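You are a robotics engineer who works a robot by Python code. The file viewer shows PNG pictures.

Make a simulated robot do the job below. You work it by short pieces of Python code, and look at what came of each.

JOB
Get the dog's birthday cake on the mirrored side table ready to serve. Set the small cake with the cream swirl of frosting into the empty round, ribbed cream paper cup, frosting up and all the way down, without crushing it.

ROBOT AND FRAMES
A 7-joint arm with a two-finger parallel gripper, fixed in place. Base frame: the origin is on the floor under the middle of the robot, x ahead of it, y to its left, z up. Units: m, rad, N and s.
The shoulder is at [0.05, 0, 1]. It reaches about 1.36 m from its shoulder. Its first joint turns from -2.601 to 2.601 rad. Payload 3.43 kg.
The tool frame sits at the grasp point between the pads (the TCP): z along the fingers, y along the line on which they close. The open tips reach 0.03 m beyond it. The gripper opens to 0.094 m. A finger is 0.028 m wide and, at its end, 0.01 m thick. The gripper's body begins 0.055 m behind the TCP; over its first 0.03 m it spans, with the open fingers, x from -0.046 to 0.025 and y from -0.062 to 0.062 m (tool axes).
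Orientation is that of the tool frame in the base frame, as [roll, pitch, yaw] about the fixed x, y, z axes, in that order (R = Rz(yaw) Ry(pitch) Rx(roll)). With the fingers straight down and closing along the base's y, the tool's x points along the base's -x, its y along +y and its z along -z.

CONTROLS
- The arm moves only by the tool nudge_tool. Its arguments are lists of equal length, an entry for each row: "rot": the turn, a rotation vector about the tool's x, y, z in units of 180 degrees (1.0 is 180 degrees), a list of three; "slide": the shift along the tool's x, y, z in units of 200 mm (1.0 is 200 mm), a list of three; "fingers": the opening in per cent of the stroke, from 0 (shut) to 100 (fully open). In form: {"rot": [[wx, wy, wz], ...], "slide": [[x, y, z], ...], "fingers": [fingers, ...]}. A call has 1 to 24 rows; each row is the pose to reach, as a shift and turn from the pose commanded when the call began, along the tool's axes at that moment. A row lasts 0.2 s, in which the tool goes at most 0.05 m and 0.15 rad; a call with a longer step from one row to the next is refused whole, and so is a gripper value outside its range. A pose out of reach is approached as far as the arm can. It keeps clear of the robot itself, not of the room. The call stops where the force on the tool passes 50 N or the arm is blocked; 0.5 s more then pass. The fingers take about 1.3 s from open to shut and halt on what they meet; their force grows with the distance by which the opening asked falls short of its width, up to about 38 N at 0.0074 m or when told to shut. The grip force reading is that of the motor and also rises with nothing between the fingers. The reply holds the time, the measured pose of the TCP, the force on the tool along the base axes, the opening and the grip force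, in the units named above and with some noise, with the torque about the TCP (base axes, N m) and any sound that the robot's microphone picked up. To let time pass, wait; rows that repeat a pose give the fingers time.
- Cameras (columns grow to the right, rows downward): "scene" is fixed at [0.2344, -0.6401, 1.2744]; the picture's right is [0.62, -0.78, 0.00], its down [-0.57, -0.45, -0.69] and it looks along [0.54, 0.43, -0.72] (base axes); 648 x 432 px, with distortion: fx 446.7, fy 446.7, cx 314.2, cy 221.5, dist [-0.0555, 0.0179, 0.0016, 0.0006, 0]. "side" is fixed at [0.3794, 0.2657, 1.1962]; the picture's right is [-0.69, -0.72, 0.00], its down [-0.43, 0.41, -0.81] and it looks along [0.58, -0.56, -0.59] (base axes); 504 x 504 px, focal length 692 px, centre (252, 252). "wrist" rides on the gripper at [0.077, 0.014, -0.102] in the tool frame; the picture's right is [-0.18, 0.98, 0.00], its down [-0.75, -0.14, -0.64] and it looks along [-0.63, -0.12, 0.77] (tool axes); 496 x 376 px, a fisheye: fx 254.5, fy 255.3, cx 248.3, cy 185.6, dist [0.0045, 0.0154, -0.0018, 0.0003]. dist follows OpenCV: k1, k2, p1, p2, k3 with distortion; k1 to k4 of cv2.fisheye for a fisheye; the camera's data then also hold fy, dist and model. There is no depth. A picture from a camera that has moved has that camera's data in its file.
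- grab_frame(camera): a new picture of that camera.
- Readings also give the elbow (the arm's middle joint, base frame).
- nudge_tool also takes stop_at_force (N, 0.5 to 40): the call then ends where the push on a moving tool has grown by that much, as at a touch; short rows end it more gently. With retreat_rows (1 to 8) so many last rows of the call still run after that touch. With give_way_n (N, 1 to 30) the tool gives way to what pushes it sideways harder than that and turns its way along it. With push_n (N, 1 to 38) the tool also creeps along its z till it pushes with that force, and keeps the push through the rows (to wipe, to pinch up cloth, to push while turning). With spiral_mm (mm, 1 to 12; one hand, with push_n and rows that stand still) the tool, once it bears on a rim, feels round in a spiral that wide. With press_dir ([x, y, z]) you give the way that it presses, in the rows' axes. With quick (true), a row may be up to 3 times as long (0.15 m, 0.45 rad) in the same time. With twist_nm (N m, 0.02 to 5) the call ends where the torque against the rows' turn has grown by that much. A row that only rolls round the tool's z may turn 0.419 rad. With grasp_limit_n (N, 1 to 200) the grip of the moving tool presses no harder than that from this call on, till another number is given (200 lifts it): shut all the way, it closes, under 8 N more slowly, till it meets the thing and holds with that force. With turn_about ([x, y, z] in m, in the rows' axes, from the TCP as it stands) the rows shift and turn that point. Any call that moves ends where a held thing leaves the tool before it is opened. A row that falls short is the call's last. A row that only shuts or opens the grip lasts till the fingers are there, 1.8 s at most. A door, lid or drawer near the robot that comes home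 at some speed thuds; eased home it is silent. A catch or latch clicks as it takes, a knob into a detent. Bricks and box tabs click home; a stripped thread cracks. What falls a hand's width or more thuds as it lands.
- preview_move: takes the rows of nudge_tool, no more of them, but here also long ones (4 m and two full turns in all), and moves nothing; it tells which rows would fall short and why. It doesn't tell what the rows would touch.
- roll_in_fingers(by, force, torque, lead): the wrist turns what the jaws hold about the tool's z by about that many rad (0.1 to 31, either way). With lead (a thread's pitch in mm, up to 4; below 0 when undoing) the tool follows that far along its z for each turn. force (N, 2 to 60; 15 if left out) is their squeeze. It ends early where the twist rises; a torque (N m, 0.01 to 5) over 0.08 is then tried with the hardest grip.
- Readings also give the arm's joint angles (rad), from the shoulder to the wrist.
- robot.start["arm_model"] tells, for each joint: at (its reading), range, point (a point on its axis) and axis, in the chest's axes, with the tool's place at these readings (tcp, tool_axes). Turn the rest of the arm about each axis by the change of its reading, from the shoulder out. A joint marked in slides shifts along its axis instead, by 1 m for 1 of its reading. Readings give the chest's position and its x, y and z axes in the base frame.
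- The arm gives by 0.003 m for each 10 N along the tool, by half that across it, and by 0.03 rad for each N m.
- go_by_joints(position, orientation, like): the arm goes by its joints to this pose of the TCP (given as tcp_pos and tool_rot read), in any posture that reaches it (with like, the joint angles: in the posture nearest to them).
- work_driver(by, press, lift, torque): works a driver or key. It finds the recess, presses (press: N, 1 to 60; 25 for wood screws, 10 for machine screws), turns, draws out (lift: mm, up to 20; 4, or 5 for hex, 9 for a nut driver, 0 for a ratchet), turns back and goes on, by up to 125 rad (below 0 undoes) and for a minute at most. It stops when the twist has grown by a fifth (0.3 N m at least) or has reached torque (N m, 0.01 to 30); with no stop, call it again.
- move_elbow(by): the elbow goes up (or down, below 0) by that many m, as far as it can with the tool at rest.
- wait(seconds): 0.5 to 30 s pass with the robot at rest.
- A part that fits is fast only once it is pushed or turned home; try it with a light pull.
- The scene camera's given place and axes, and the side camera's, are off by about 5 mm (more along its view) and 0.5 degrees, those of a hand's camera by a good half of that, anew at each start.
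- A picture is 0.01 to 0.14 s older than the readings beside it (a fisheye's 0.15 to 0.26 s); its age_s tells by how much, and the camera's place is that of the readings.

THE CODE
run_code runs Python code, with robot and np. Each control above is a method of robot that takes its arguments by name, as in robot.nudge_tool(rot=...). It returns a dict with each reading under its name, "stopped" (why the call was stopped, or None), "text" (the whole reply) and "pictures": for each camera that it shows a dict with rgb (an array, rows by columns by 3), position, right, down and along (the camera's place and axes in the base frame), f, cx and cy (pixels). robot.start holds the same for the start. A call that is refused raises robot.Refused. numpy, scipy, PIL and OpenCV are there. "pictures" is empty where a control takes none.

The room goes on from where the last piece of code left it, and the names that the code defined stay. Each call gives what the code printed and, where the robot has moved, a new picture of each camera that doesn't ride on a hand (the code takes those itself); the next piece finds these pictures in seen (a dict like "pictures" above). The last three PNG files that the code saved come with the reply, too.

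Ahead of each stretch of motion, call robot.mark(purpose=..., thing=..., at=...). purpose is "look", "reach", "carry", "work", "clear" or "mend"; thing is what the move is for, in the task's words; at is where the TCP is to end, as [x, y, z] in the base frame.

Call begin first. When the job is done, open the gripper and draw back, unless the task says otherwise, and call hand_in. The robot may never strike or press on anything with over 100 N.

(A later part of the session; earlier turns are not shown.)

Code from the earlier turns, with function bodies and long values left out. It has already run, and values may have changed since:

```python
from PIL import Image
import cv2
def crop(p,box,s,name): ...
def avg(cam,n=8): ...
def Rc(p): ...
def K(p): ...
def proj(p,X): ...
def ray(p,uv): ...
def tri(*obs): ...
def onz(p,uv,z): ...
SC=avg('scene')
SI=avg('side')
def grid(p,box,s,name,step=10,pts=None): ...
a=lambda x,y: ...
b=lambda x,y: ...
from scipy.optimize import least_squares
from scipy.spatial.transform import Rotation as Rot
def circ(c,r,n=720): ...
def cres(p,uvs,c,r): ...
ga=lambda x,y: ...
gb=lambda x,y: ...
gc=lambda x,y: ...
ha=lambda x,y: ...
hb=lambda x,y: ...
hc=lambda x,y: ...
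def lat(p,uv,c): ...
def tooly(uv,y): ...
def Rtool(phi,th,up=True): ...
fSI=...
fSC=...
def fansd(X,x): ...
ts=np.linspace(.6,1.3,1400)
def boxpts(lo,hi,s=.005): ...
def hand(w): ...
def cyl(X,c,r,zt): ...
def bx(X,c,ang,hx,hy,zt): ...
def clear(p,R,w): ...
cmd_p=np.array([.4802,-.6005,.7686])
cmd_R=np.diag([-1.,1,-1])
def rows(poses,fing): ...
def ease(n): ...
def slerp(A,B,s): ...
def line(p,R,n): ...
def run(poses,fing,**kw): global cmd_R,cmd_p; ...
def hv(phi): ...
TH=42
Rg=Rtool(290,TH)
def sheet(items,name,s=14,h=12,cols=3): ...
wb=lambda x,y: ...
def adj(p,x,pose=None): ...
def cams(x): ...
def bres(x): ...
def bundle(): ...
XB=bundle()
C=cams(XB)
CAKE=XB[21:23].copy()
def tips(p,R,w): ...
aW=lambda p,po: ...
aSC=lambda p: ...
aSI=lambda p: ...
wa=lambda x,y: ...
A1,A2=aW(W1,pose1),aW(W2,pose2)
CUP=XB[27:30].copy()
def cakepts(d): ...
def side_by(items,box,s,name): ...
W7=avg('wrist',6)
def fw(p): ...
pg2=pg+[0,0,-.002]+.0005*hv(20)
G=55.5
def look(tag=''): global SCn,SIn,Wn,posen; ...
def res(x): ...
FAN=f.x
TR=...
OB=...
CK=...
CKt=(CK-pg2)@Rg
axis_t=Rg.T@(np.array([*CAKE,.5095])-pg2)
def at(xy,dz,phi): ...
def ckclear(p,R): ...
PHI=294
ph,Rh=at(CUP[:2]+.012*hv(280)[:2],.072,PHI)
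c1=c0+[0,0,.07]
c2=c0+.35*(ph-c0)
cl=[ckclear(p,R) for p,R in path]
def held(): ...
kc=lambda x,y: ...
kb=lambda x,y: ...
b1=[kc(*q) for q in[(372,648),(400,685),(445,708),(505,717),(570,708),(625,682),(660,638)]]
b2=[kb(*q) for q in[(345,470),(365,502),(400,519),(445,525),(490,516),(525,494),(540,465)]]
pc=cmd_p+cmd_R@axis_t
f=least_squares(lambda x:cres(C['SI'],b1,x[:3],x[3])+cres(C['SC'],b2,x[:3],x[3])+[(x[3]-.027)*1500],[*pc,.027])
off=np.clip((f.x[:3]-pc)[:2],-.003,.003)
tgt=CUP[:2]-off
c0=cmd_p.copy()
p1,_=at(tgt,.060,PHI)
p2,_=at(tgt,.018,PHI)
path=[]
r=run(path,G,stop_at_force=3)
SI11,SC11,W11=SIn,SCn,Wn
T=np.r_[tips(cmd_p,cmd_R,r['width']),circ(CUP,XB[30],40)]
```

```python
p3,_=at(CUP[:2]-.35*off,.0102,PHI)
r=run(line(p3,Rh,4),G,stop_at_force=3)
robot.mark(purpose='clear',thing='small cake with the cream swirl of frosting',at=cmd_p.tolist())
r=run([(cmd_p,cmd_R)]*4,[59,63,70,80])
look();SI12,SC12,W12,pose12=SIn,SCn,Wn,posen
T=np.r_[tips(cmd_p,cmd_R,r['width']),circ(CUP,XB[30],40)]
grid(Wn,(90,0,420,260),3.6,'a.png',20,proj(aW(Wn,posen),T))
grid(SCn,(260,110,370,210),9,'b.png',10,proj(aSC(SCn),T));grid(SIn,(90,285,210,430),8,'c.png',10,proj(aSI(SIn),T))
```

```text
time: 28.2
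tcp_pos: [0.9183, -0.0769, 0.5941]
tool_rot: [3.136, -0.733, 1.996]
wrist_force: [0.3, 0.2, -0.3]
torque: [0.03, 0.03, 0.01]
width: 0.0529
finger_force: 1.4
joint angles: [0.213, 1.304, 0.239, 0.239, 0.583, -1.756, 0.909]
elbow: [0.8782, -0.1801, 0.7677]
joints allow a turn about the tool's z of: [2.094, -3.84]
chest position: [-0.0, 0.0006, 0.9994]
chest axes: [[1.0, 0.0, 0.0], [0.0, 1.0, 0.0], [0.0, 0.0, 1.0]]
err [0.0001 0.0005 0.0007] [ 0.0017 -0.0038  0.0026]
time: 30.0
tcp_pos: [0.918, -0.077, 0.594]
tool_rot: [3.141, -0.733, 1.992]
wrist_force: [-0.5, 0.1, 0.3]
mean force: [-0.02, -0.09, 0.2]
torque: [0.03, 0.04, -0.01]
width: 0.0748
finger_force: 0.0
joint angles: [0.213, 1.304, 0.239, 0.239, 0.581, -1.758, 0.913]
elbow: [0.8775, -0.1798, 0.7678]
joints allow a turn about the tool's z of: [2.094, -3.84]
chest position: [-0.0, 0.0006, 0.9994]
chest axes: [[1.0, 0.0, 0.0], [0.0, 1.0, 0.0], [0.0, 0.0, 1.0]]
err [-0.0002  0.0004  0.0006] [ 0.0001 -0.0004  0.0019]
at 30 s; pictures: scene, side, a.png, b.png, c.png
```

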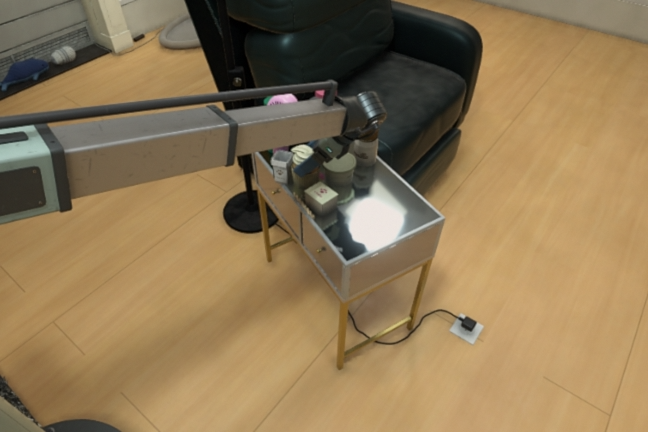

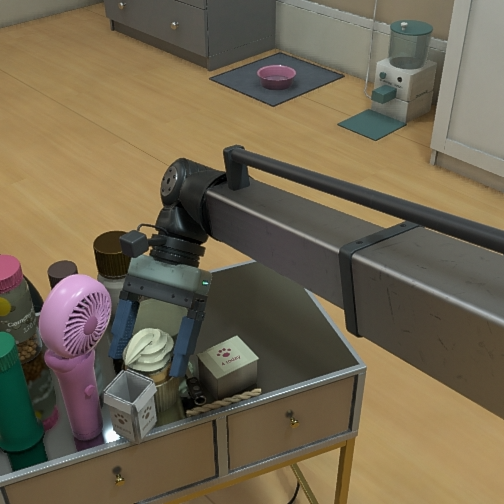

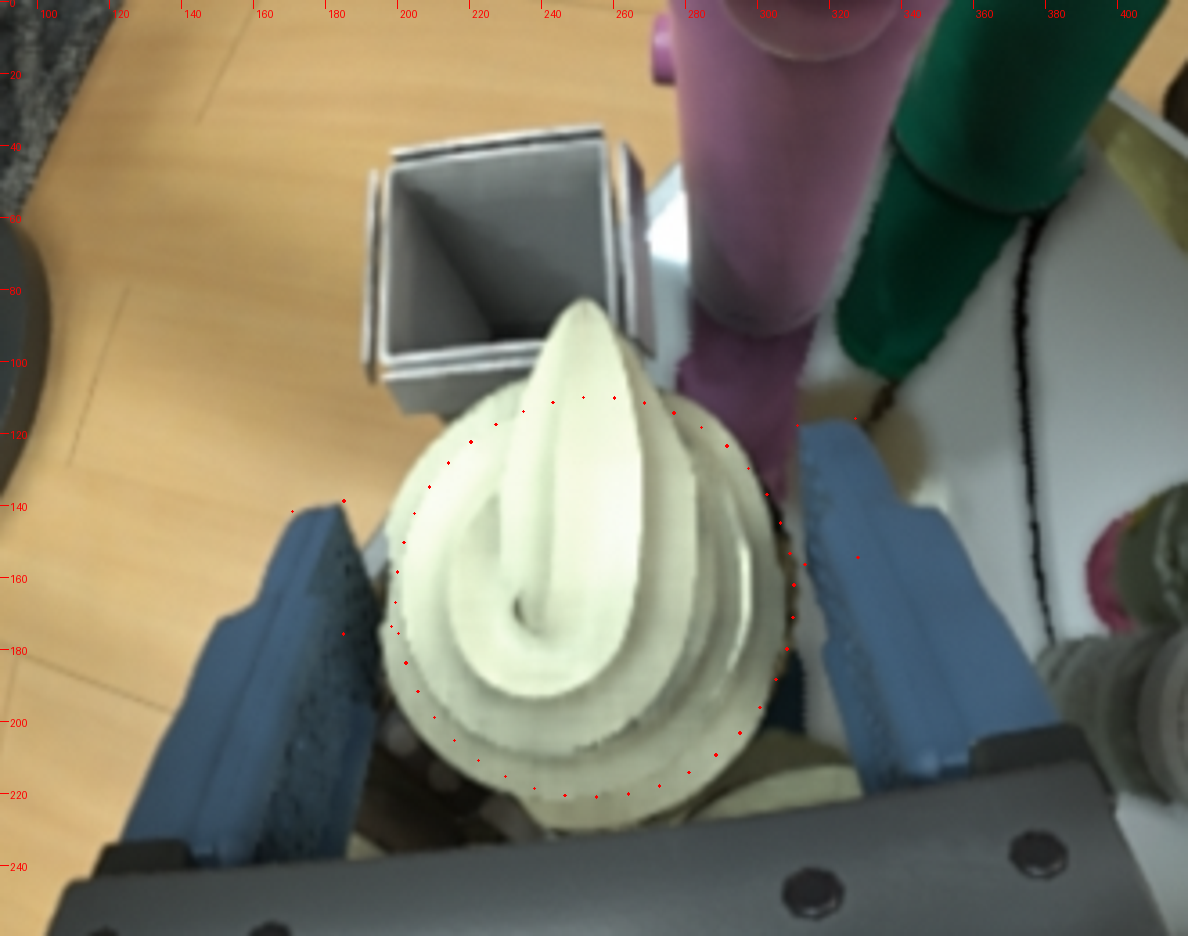

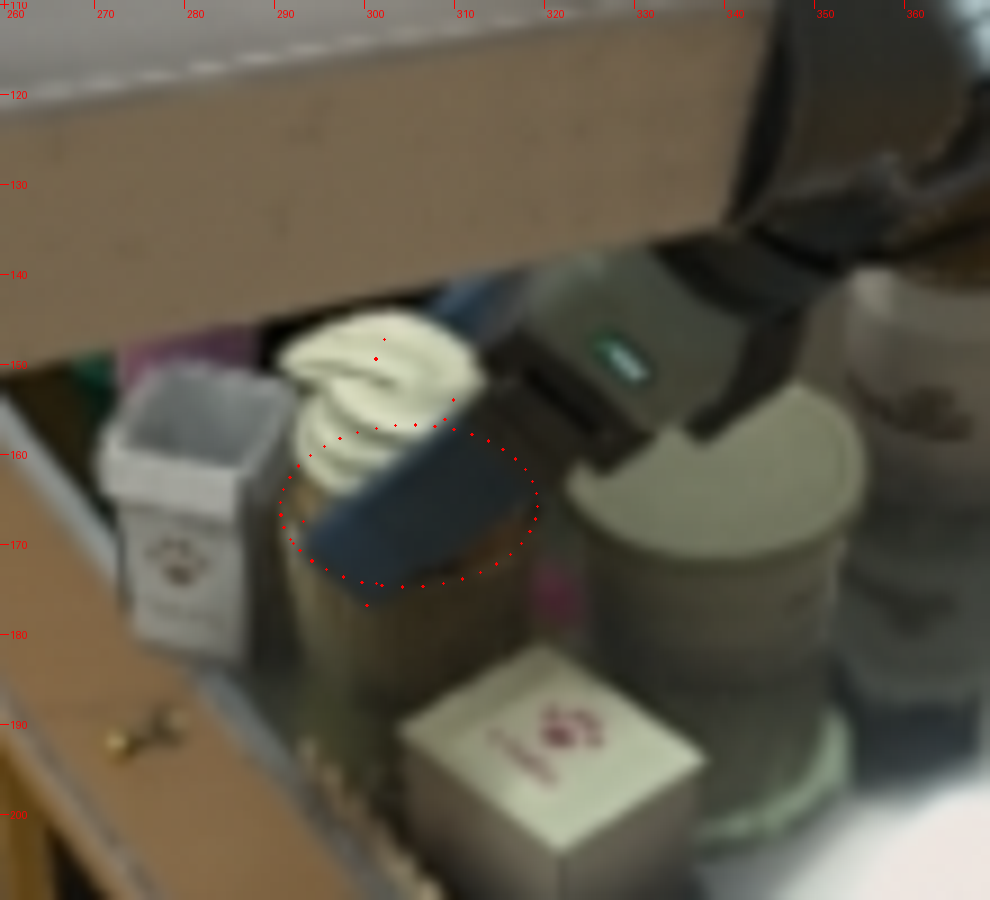

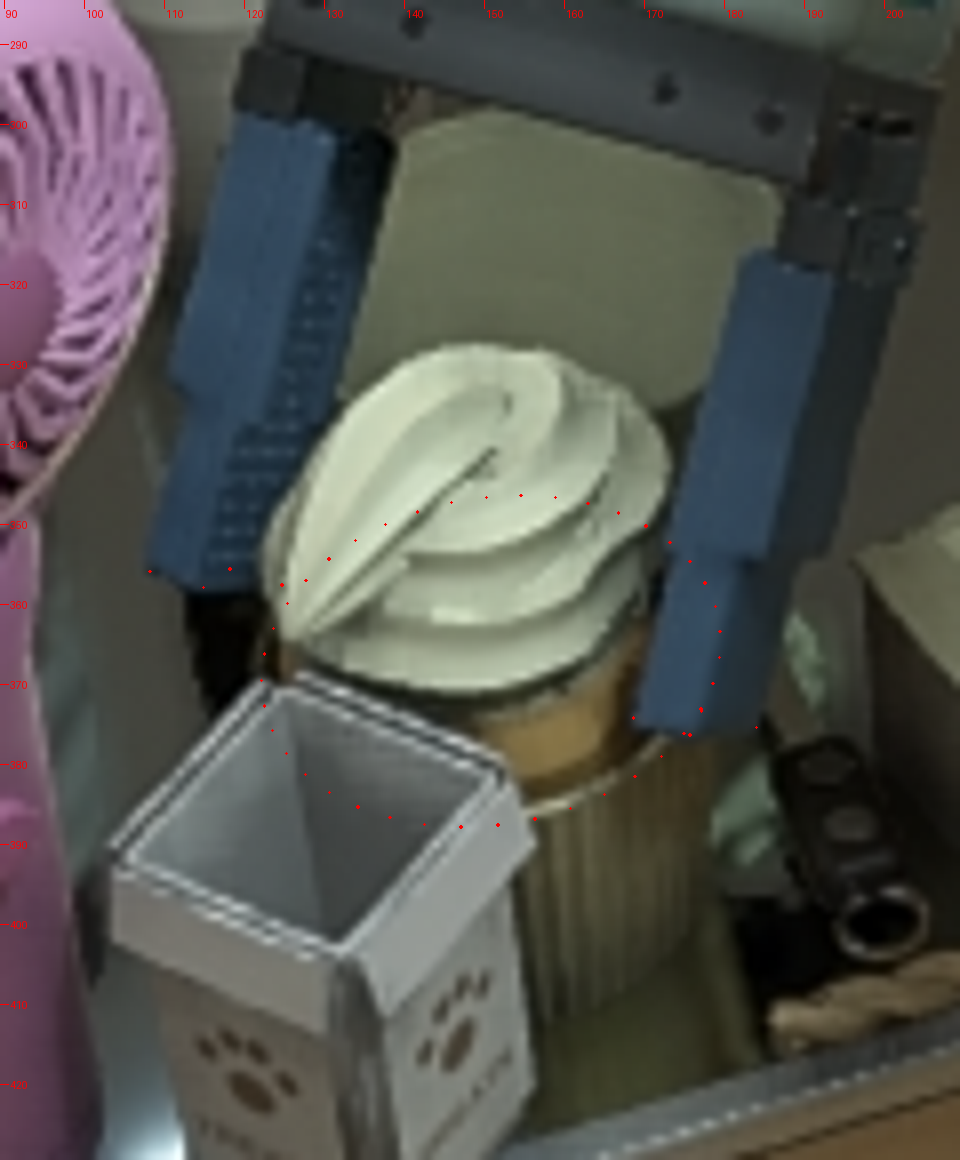

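```python
mc=lambda x,y:(90+x/8-.5,285+y/8-.5);ma=lambda x,y:(90+x/3.6-.5,y/3.6-.5)
A12=aW(W12,pose12)
print('tip now',tri((C['SI'],mc(292,643)),(C['SC'],kb(277,362)),(A12,ma(584,297))))
print('tip now',tri((C['SI'],mc(292,643)),(A12,ma(584,297))))
print('tip before',tri((C['SI'],gb(147,306)),(C['SC'],ga(203,228)),(A2,wa(510,89))))
print('tip held',tri((C['SI'],mc(291,588)),(C['SC'],kb(274,331)),(aW(W11,(p2,Rh)),ma(580,286))))
print('dimple now',tri((C['SI'],mc(495,452)),(A12,ma(519,608))))
print('dimple before',tri((C['SI'],gb(312,174)),(A2,wa(429,483))))
rimnow=[mc(*q) for q in[(540,810),(580,797),(620,772),(655,742)]];print(np.round(cres(C['SI'],rimnow,CUP,XB[30]),1))
Wx=avg('wrist');SIx=avg('side');SCx=avg('scene')
side_by([SI,SI11,SIx],(110,315,200,430),6.5,'a.png');side_by([SC,SC11,SCx],(275,135,335,200),10,'b.png')
```

```text
tip now (array([ 0.9057, -0.0299,  0.5986]), [array([0.1, 0.2]), array([ 0.1, -0.1]), array([-0.1, -0.2])])
tip now (array([ 0.9059, -0.03  ,  0.5988]), [array([0.1, 0. ]), array([ 0.1, -0.1])])
tip before (array([ 0.98  , -0.2835,  0.5946]), [array([ 0.5, -0.1]), array([-0.1,  0. ]), array([ 1.5, -0.6])])
tip held (array([ 0.9046, -0.0308,  0.6101]), [array([0.3, 0.3]), array([ 0.2, -0. ]), array([ 0.2, -1.1])])
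dimple now (array([ 0.9117, -0.0749,  0.6043]), [array([ 1.3, -0.3]), array([ 2.4, -2.4])])
dimple before (array([ 0.9826, -0.3295,  0.6002]), [array([ 1. , -0.2]), array([ 2.7, -2.1])])
[-1.5 -1.5 -2.4 -2.8]
at 30 s; pictures: a.png, b.png
```

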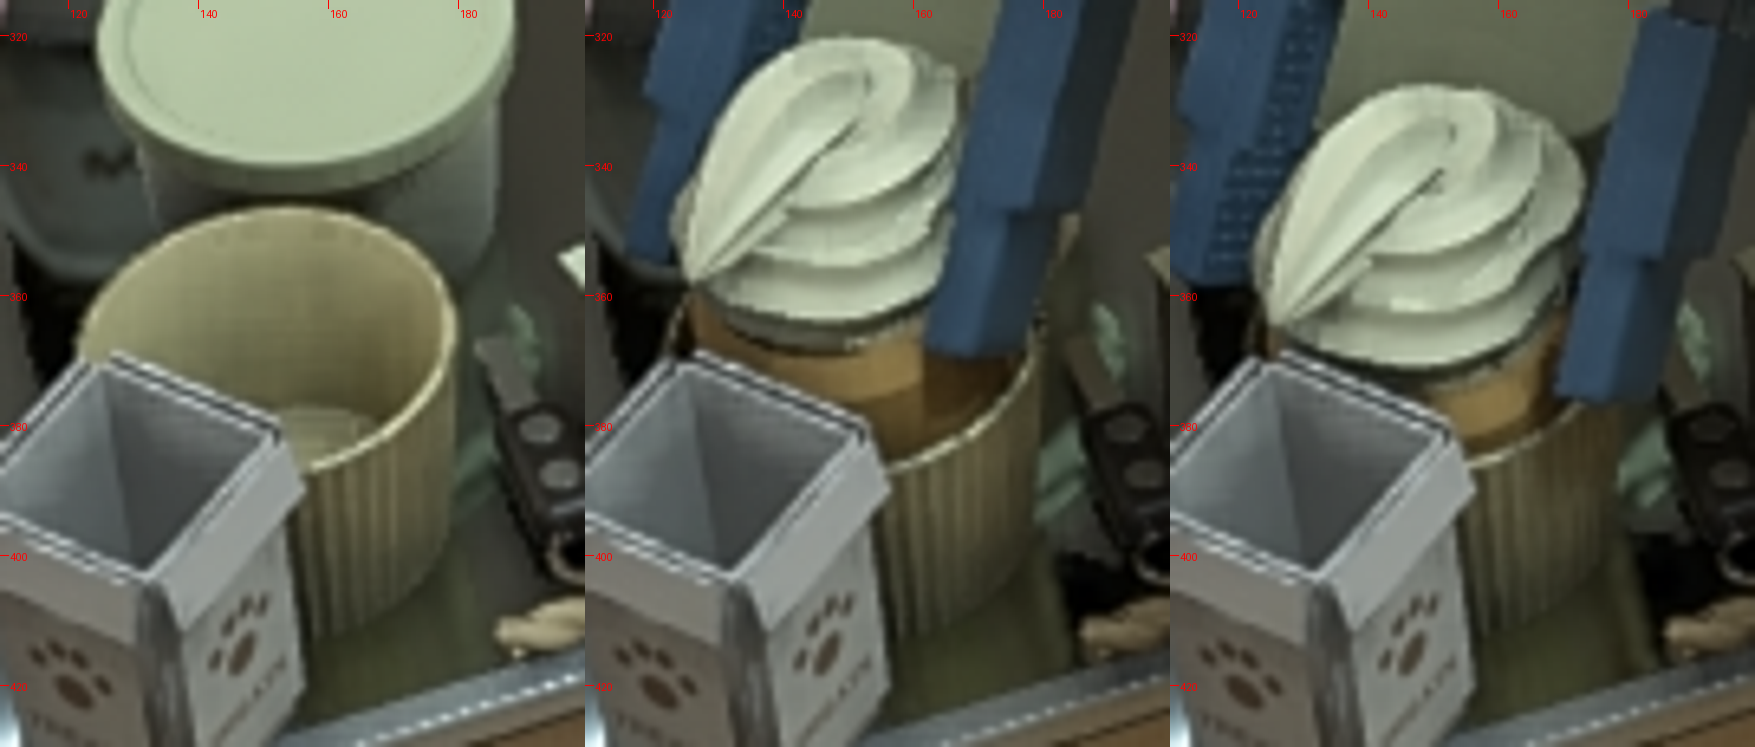

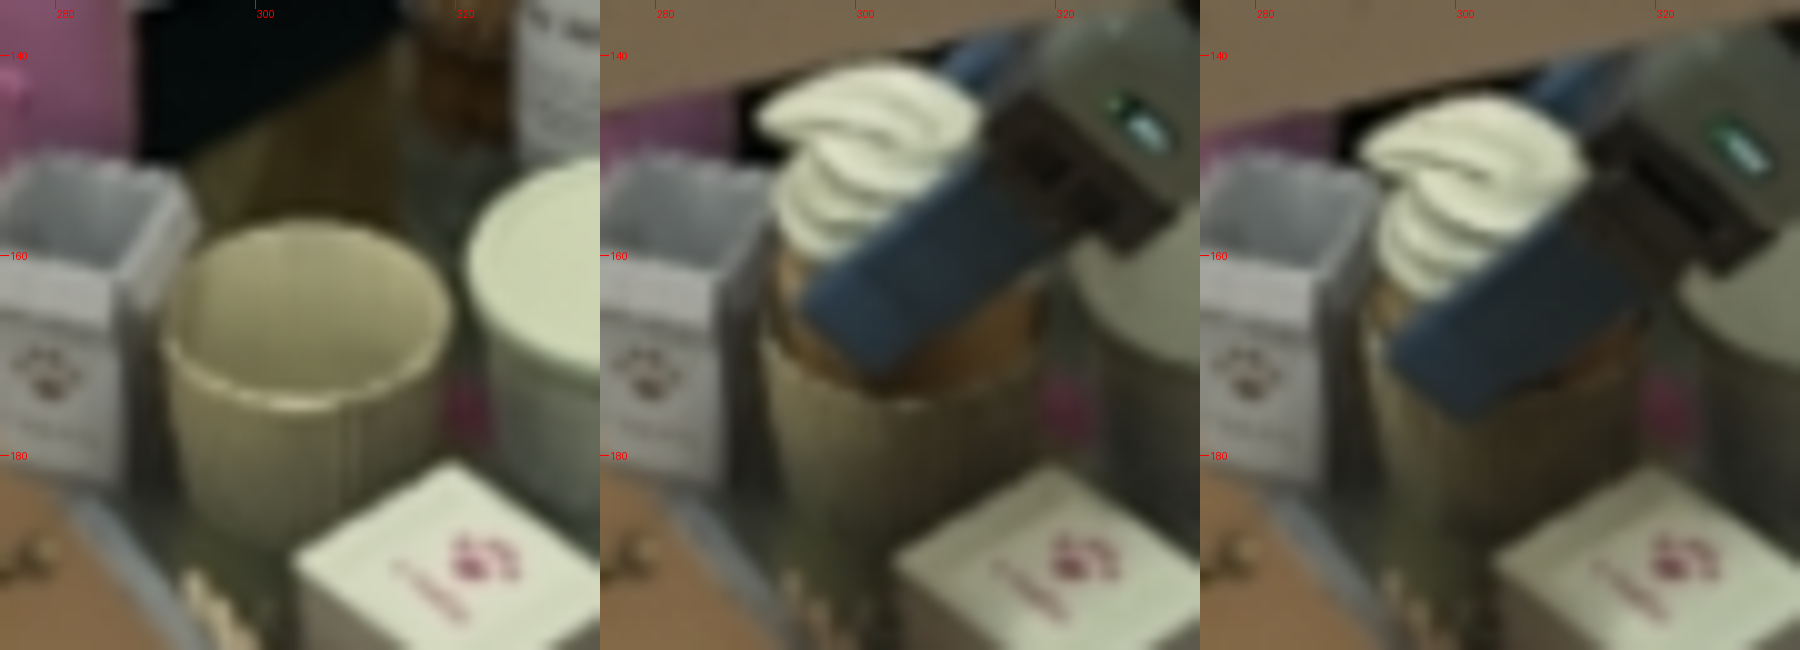

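```python
def ortho(p,c,z,phi,h=.045,n=300):
    g=np.linspace(-h,h,n);U,V=np.meshgrid(g,g);X=np.array([c[0],c[1],z])+U.reshape(-1,1)*hv(phi+90)+V.reshape(-1,1)*hv(phi)
    uv=proj(p,X).reshape(n,n,2).astype(np.float32);return cv2.remap(p['rgb'],uv[...,0],uv[...,1],cv2.INTER_CUBIC)
A7=aW(W7,(np.array([.9916,-.3315,.58615]),Rot.from_euler('xyz',[-3.14,-.736,1.923]).as_matrix()))
Ax=aW(Wx,(np.array([.918,-.077,.594]),Rot.from_euler('xyz',[3.141,-.733,1.992]).as_matrix()))
def hp(i):
    g=i[...,2].astype(np.float32);return cv2.GaussianBlur(g,(0,0),1.2)-cv2.GaussianBlur(g,(0,0),6)
I0=ortho(A7,CAKE+[.001,0],.597,290)
m=np.zeros((300,300),np.uint8);cv2.ellipse(m,(150,140),(55,128),0,0,360,1,-1)
for dz in(.002,.004,.006):
    I1=ortho(Ax,CUP[:2]+[.002,.001],.597+dz,PHI)
    cc,M=cv2.findTransformECC(hp(I0),hp(I1),np.eye(2,3,dtype=np.float32),cv2.MOTION_AFFINE,(3,200,1e-6),m,5);print(dz,round(cc,3),M.ravel())
Image.fromarray(np.hstack([I0,I1])).resize((1200,600)).save('a.png')
grid(SI,(115,340,190,420),13,'b.png',10,proj(C['SI'],np.r_[circ([*CUP[:2],.509],.0314,50),circ([*CUP[:2],.512],.0295,50),circ(CUP,.036,50)]))
```

```text
0.002 0.873 [ 1.0153 -0.0069 -3.1705  0.0036  1.019  -4.9397]
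0.004 0.866 [ 0.9993 -0.0065 -0.1366  0.0033  1.0024 -1.3995]
0.006 0.863 [ 0.9836 -0.0053  2.7424  0.0045  0.9849  2.1112]
at 30 s; pictures: a.png, b.png
```

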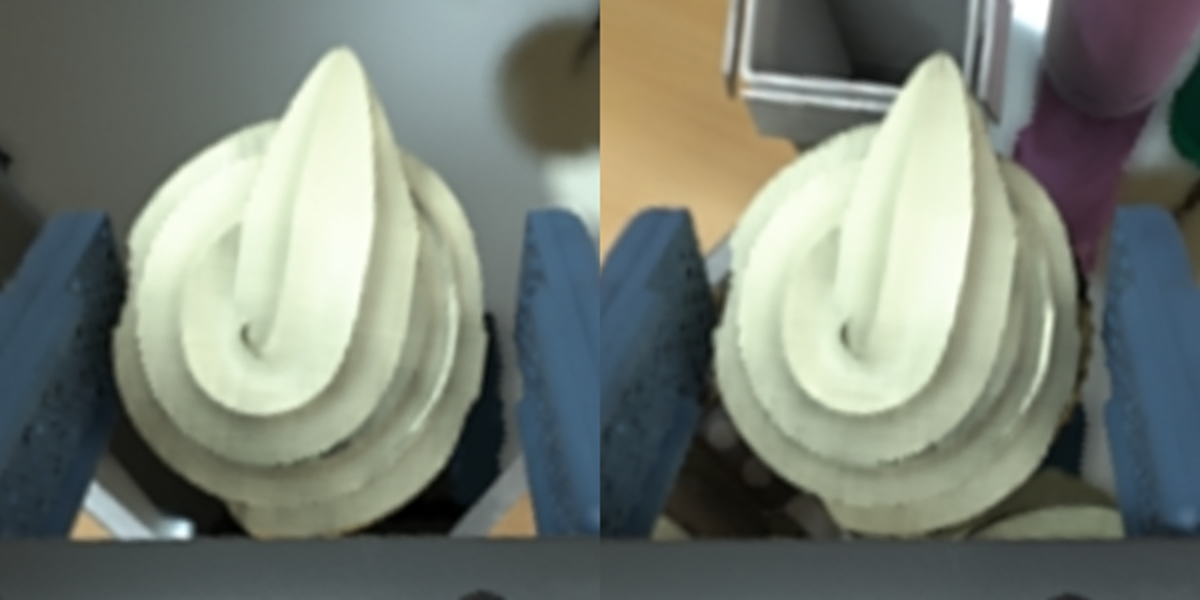

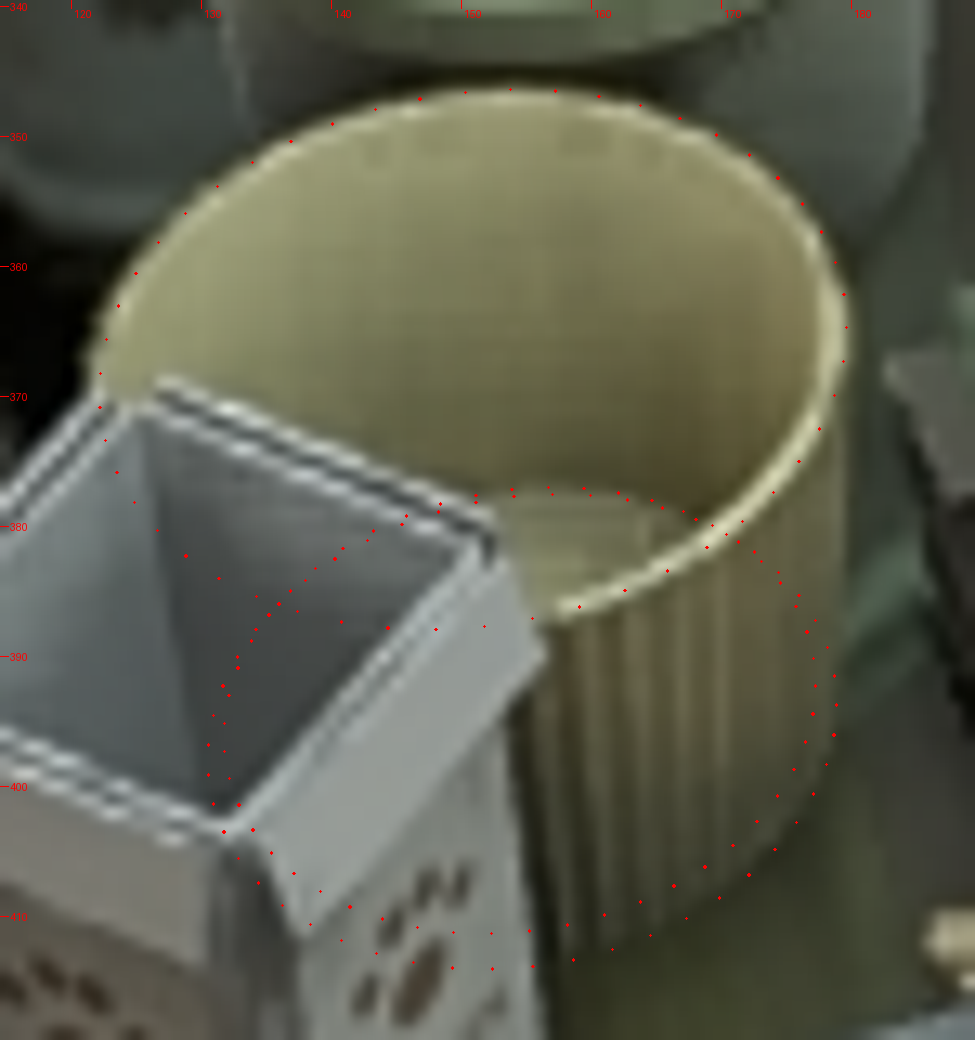

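```python
pe=cmd_p+[0,0,.13]+.10*hv(278)
path=line(pe,cmd_R,9);fg=[80,80,82,86,92,97,100,100,100]
for (p,R),g in zip(path,fg):
    H=hand(.094*g/100);print({k:v[0] for k,v in clear(p,R,.094*g/100).items()},round(1000*min(cyl(h@R.T+p,CUP[:2]+[.002,.001],.034,.616).min() for h in H.values())))
robot.mark(purpose='clear',thing='small cake in the ribbed cream paper cup',at=pe.tolist())
r=run(path,fg)
SIf=avg('side');SCf=avg('scene');Wf=avg('wrist')
side_by([SI,SIf],(0,220,280,460),3.2,'a.png');grid(SIf,(100,310,200,430),8,'b.png');grid(Wf,(130,0,390,200),4,'c.png',20)
```

```text
{'fing': ('treat', 21), 'body': ('van', 23), 'cam': ('fan', 33)} 1
{'fing': ('tub', 24), 'body': ('van', 26), 'cam': ('fan', 47)} -1
{'fing': ('tub', 30), 'body': ('van', 34), 'cam': ('fan', 69)} -3
{'fing': ('tub', 49), 'body': ('van', 41), 'cam': ('fan', 95)} 10
{'fing': ('fan', 62), 'body': ('van', 59), 'cam': ('fan', 123)} 35
{'fing': ('van', 69), 'body': ('van', 80), 'cam': ('fan', 150)} 60
{'fing': ('van', 78), 'body': ('van', 98), 'cam': ('fan', 172)} 81
{'fing': ('van', 83), 'body': ('van', 111), 'cam': ('fan', 186)} 94
{'fing': ('van', 85), 'body': ('van', 115), 'cam': ('fan', 191)} 99
time: 32.3
tcp_pos: [0.9289, -0.1746, 0.7241]
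tool_rot: [3.141, -0.731, 1.991]
wrist_force: [-0.6, -0.2, -0.5]
torque: [-0.02, 0.04, 0.0]
width: 0.0941
finger_force: 0.1
joint angles: [0.309, 1.442, 0.244, 0.244, 0.56, -1.92, 0.908]
elbow: [0.8889, -0.2668, 0.8867]
joints allow a turn about the tool's z of: [2.094, -0.698]
chest position: [-0.0, 0.0006, 0.9994]
chest axes: [[1.0, 0.0, 0.0], [0.0, 1.0, 0.0], [0.0, 0.0, 1.0]]
err [-0.0032  0.0018  0.0007] [-0.0017 -0.0012  0.0009]
at 32 s; pictures: scene, side, a.png, b.png, c.png
```

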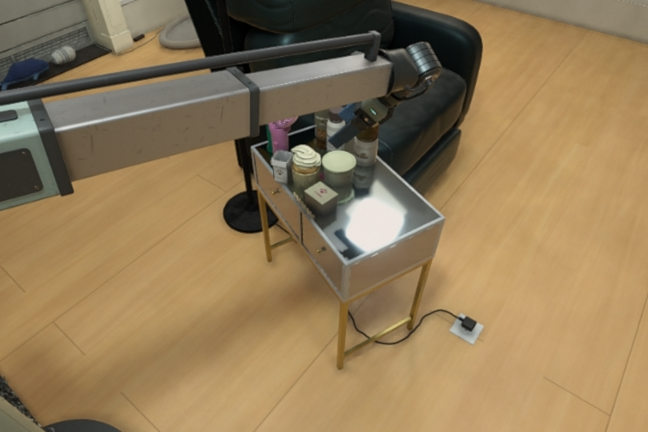

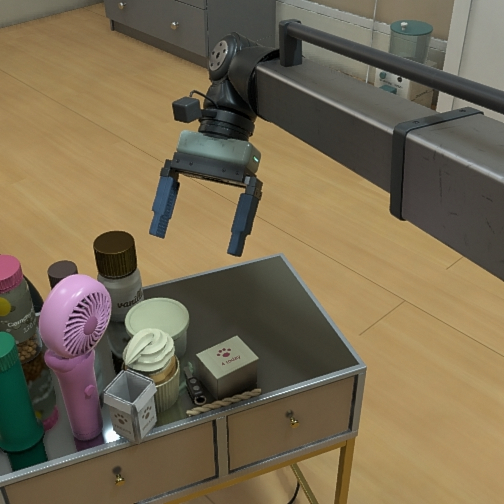

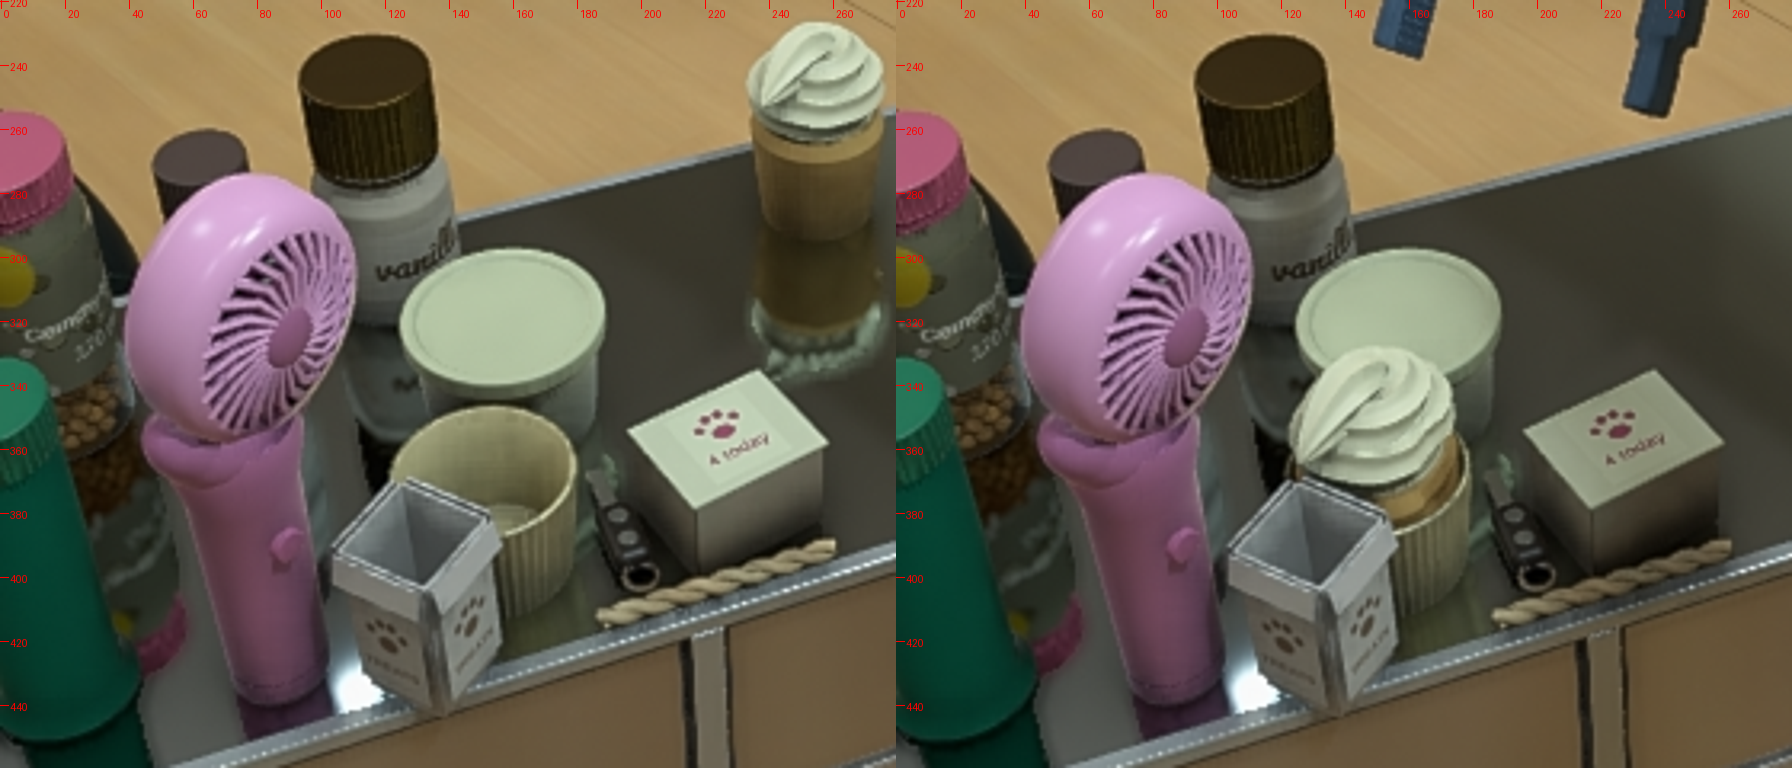

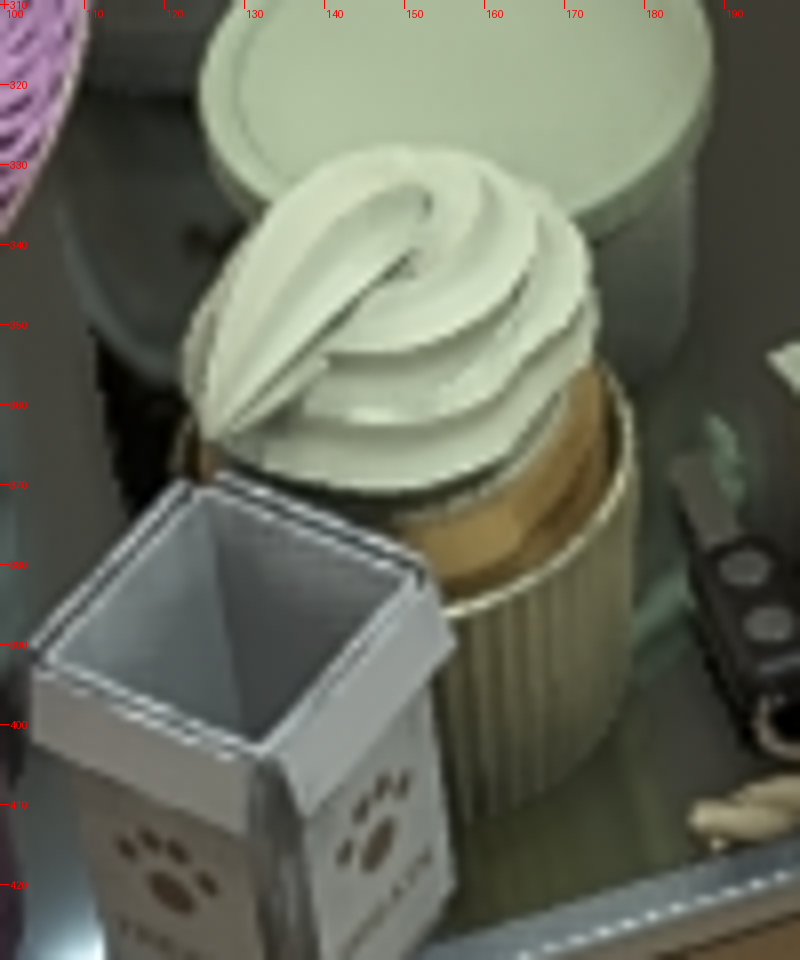

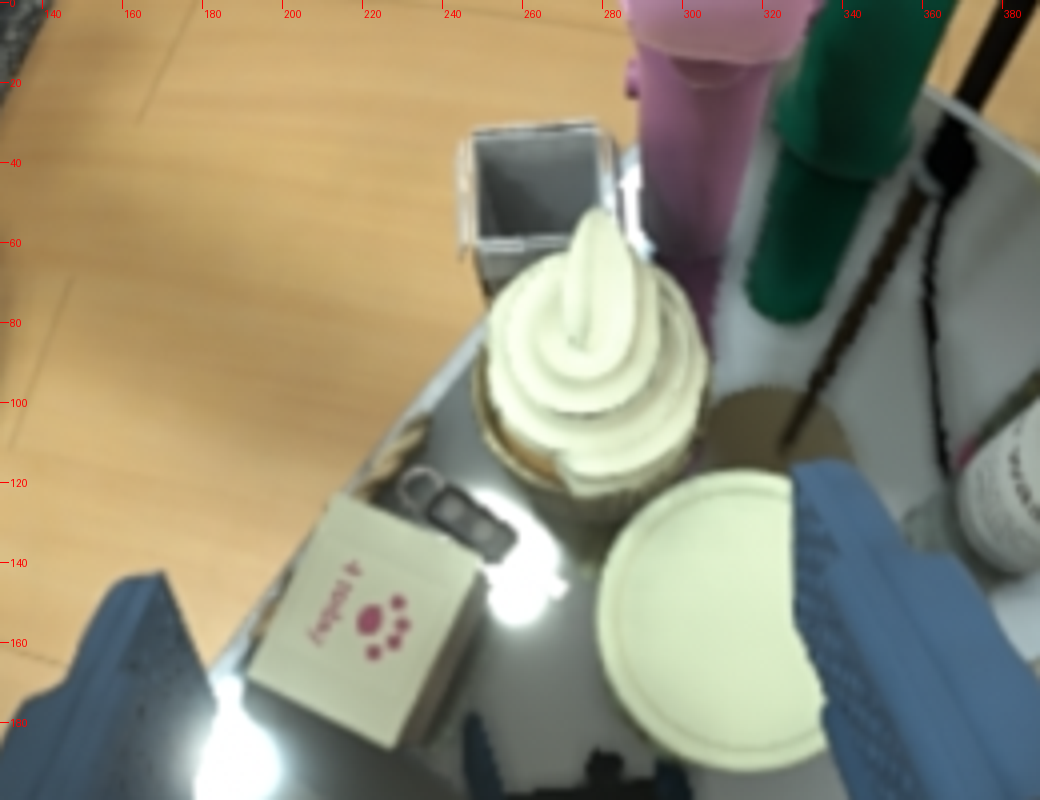

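Request:
hand_in()

```text
Handed in.
```

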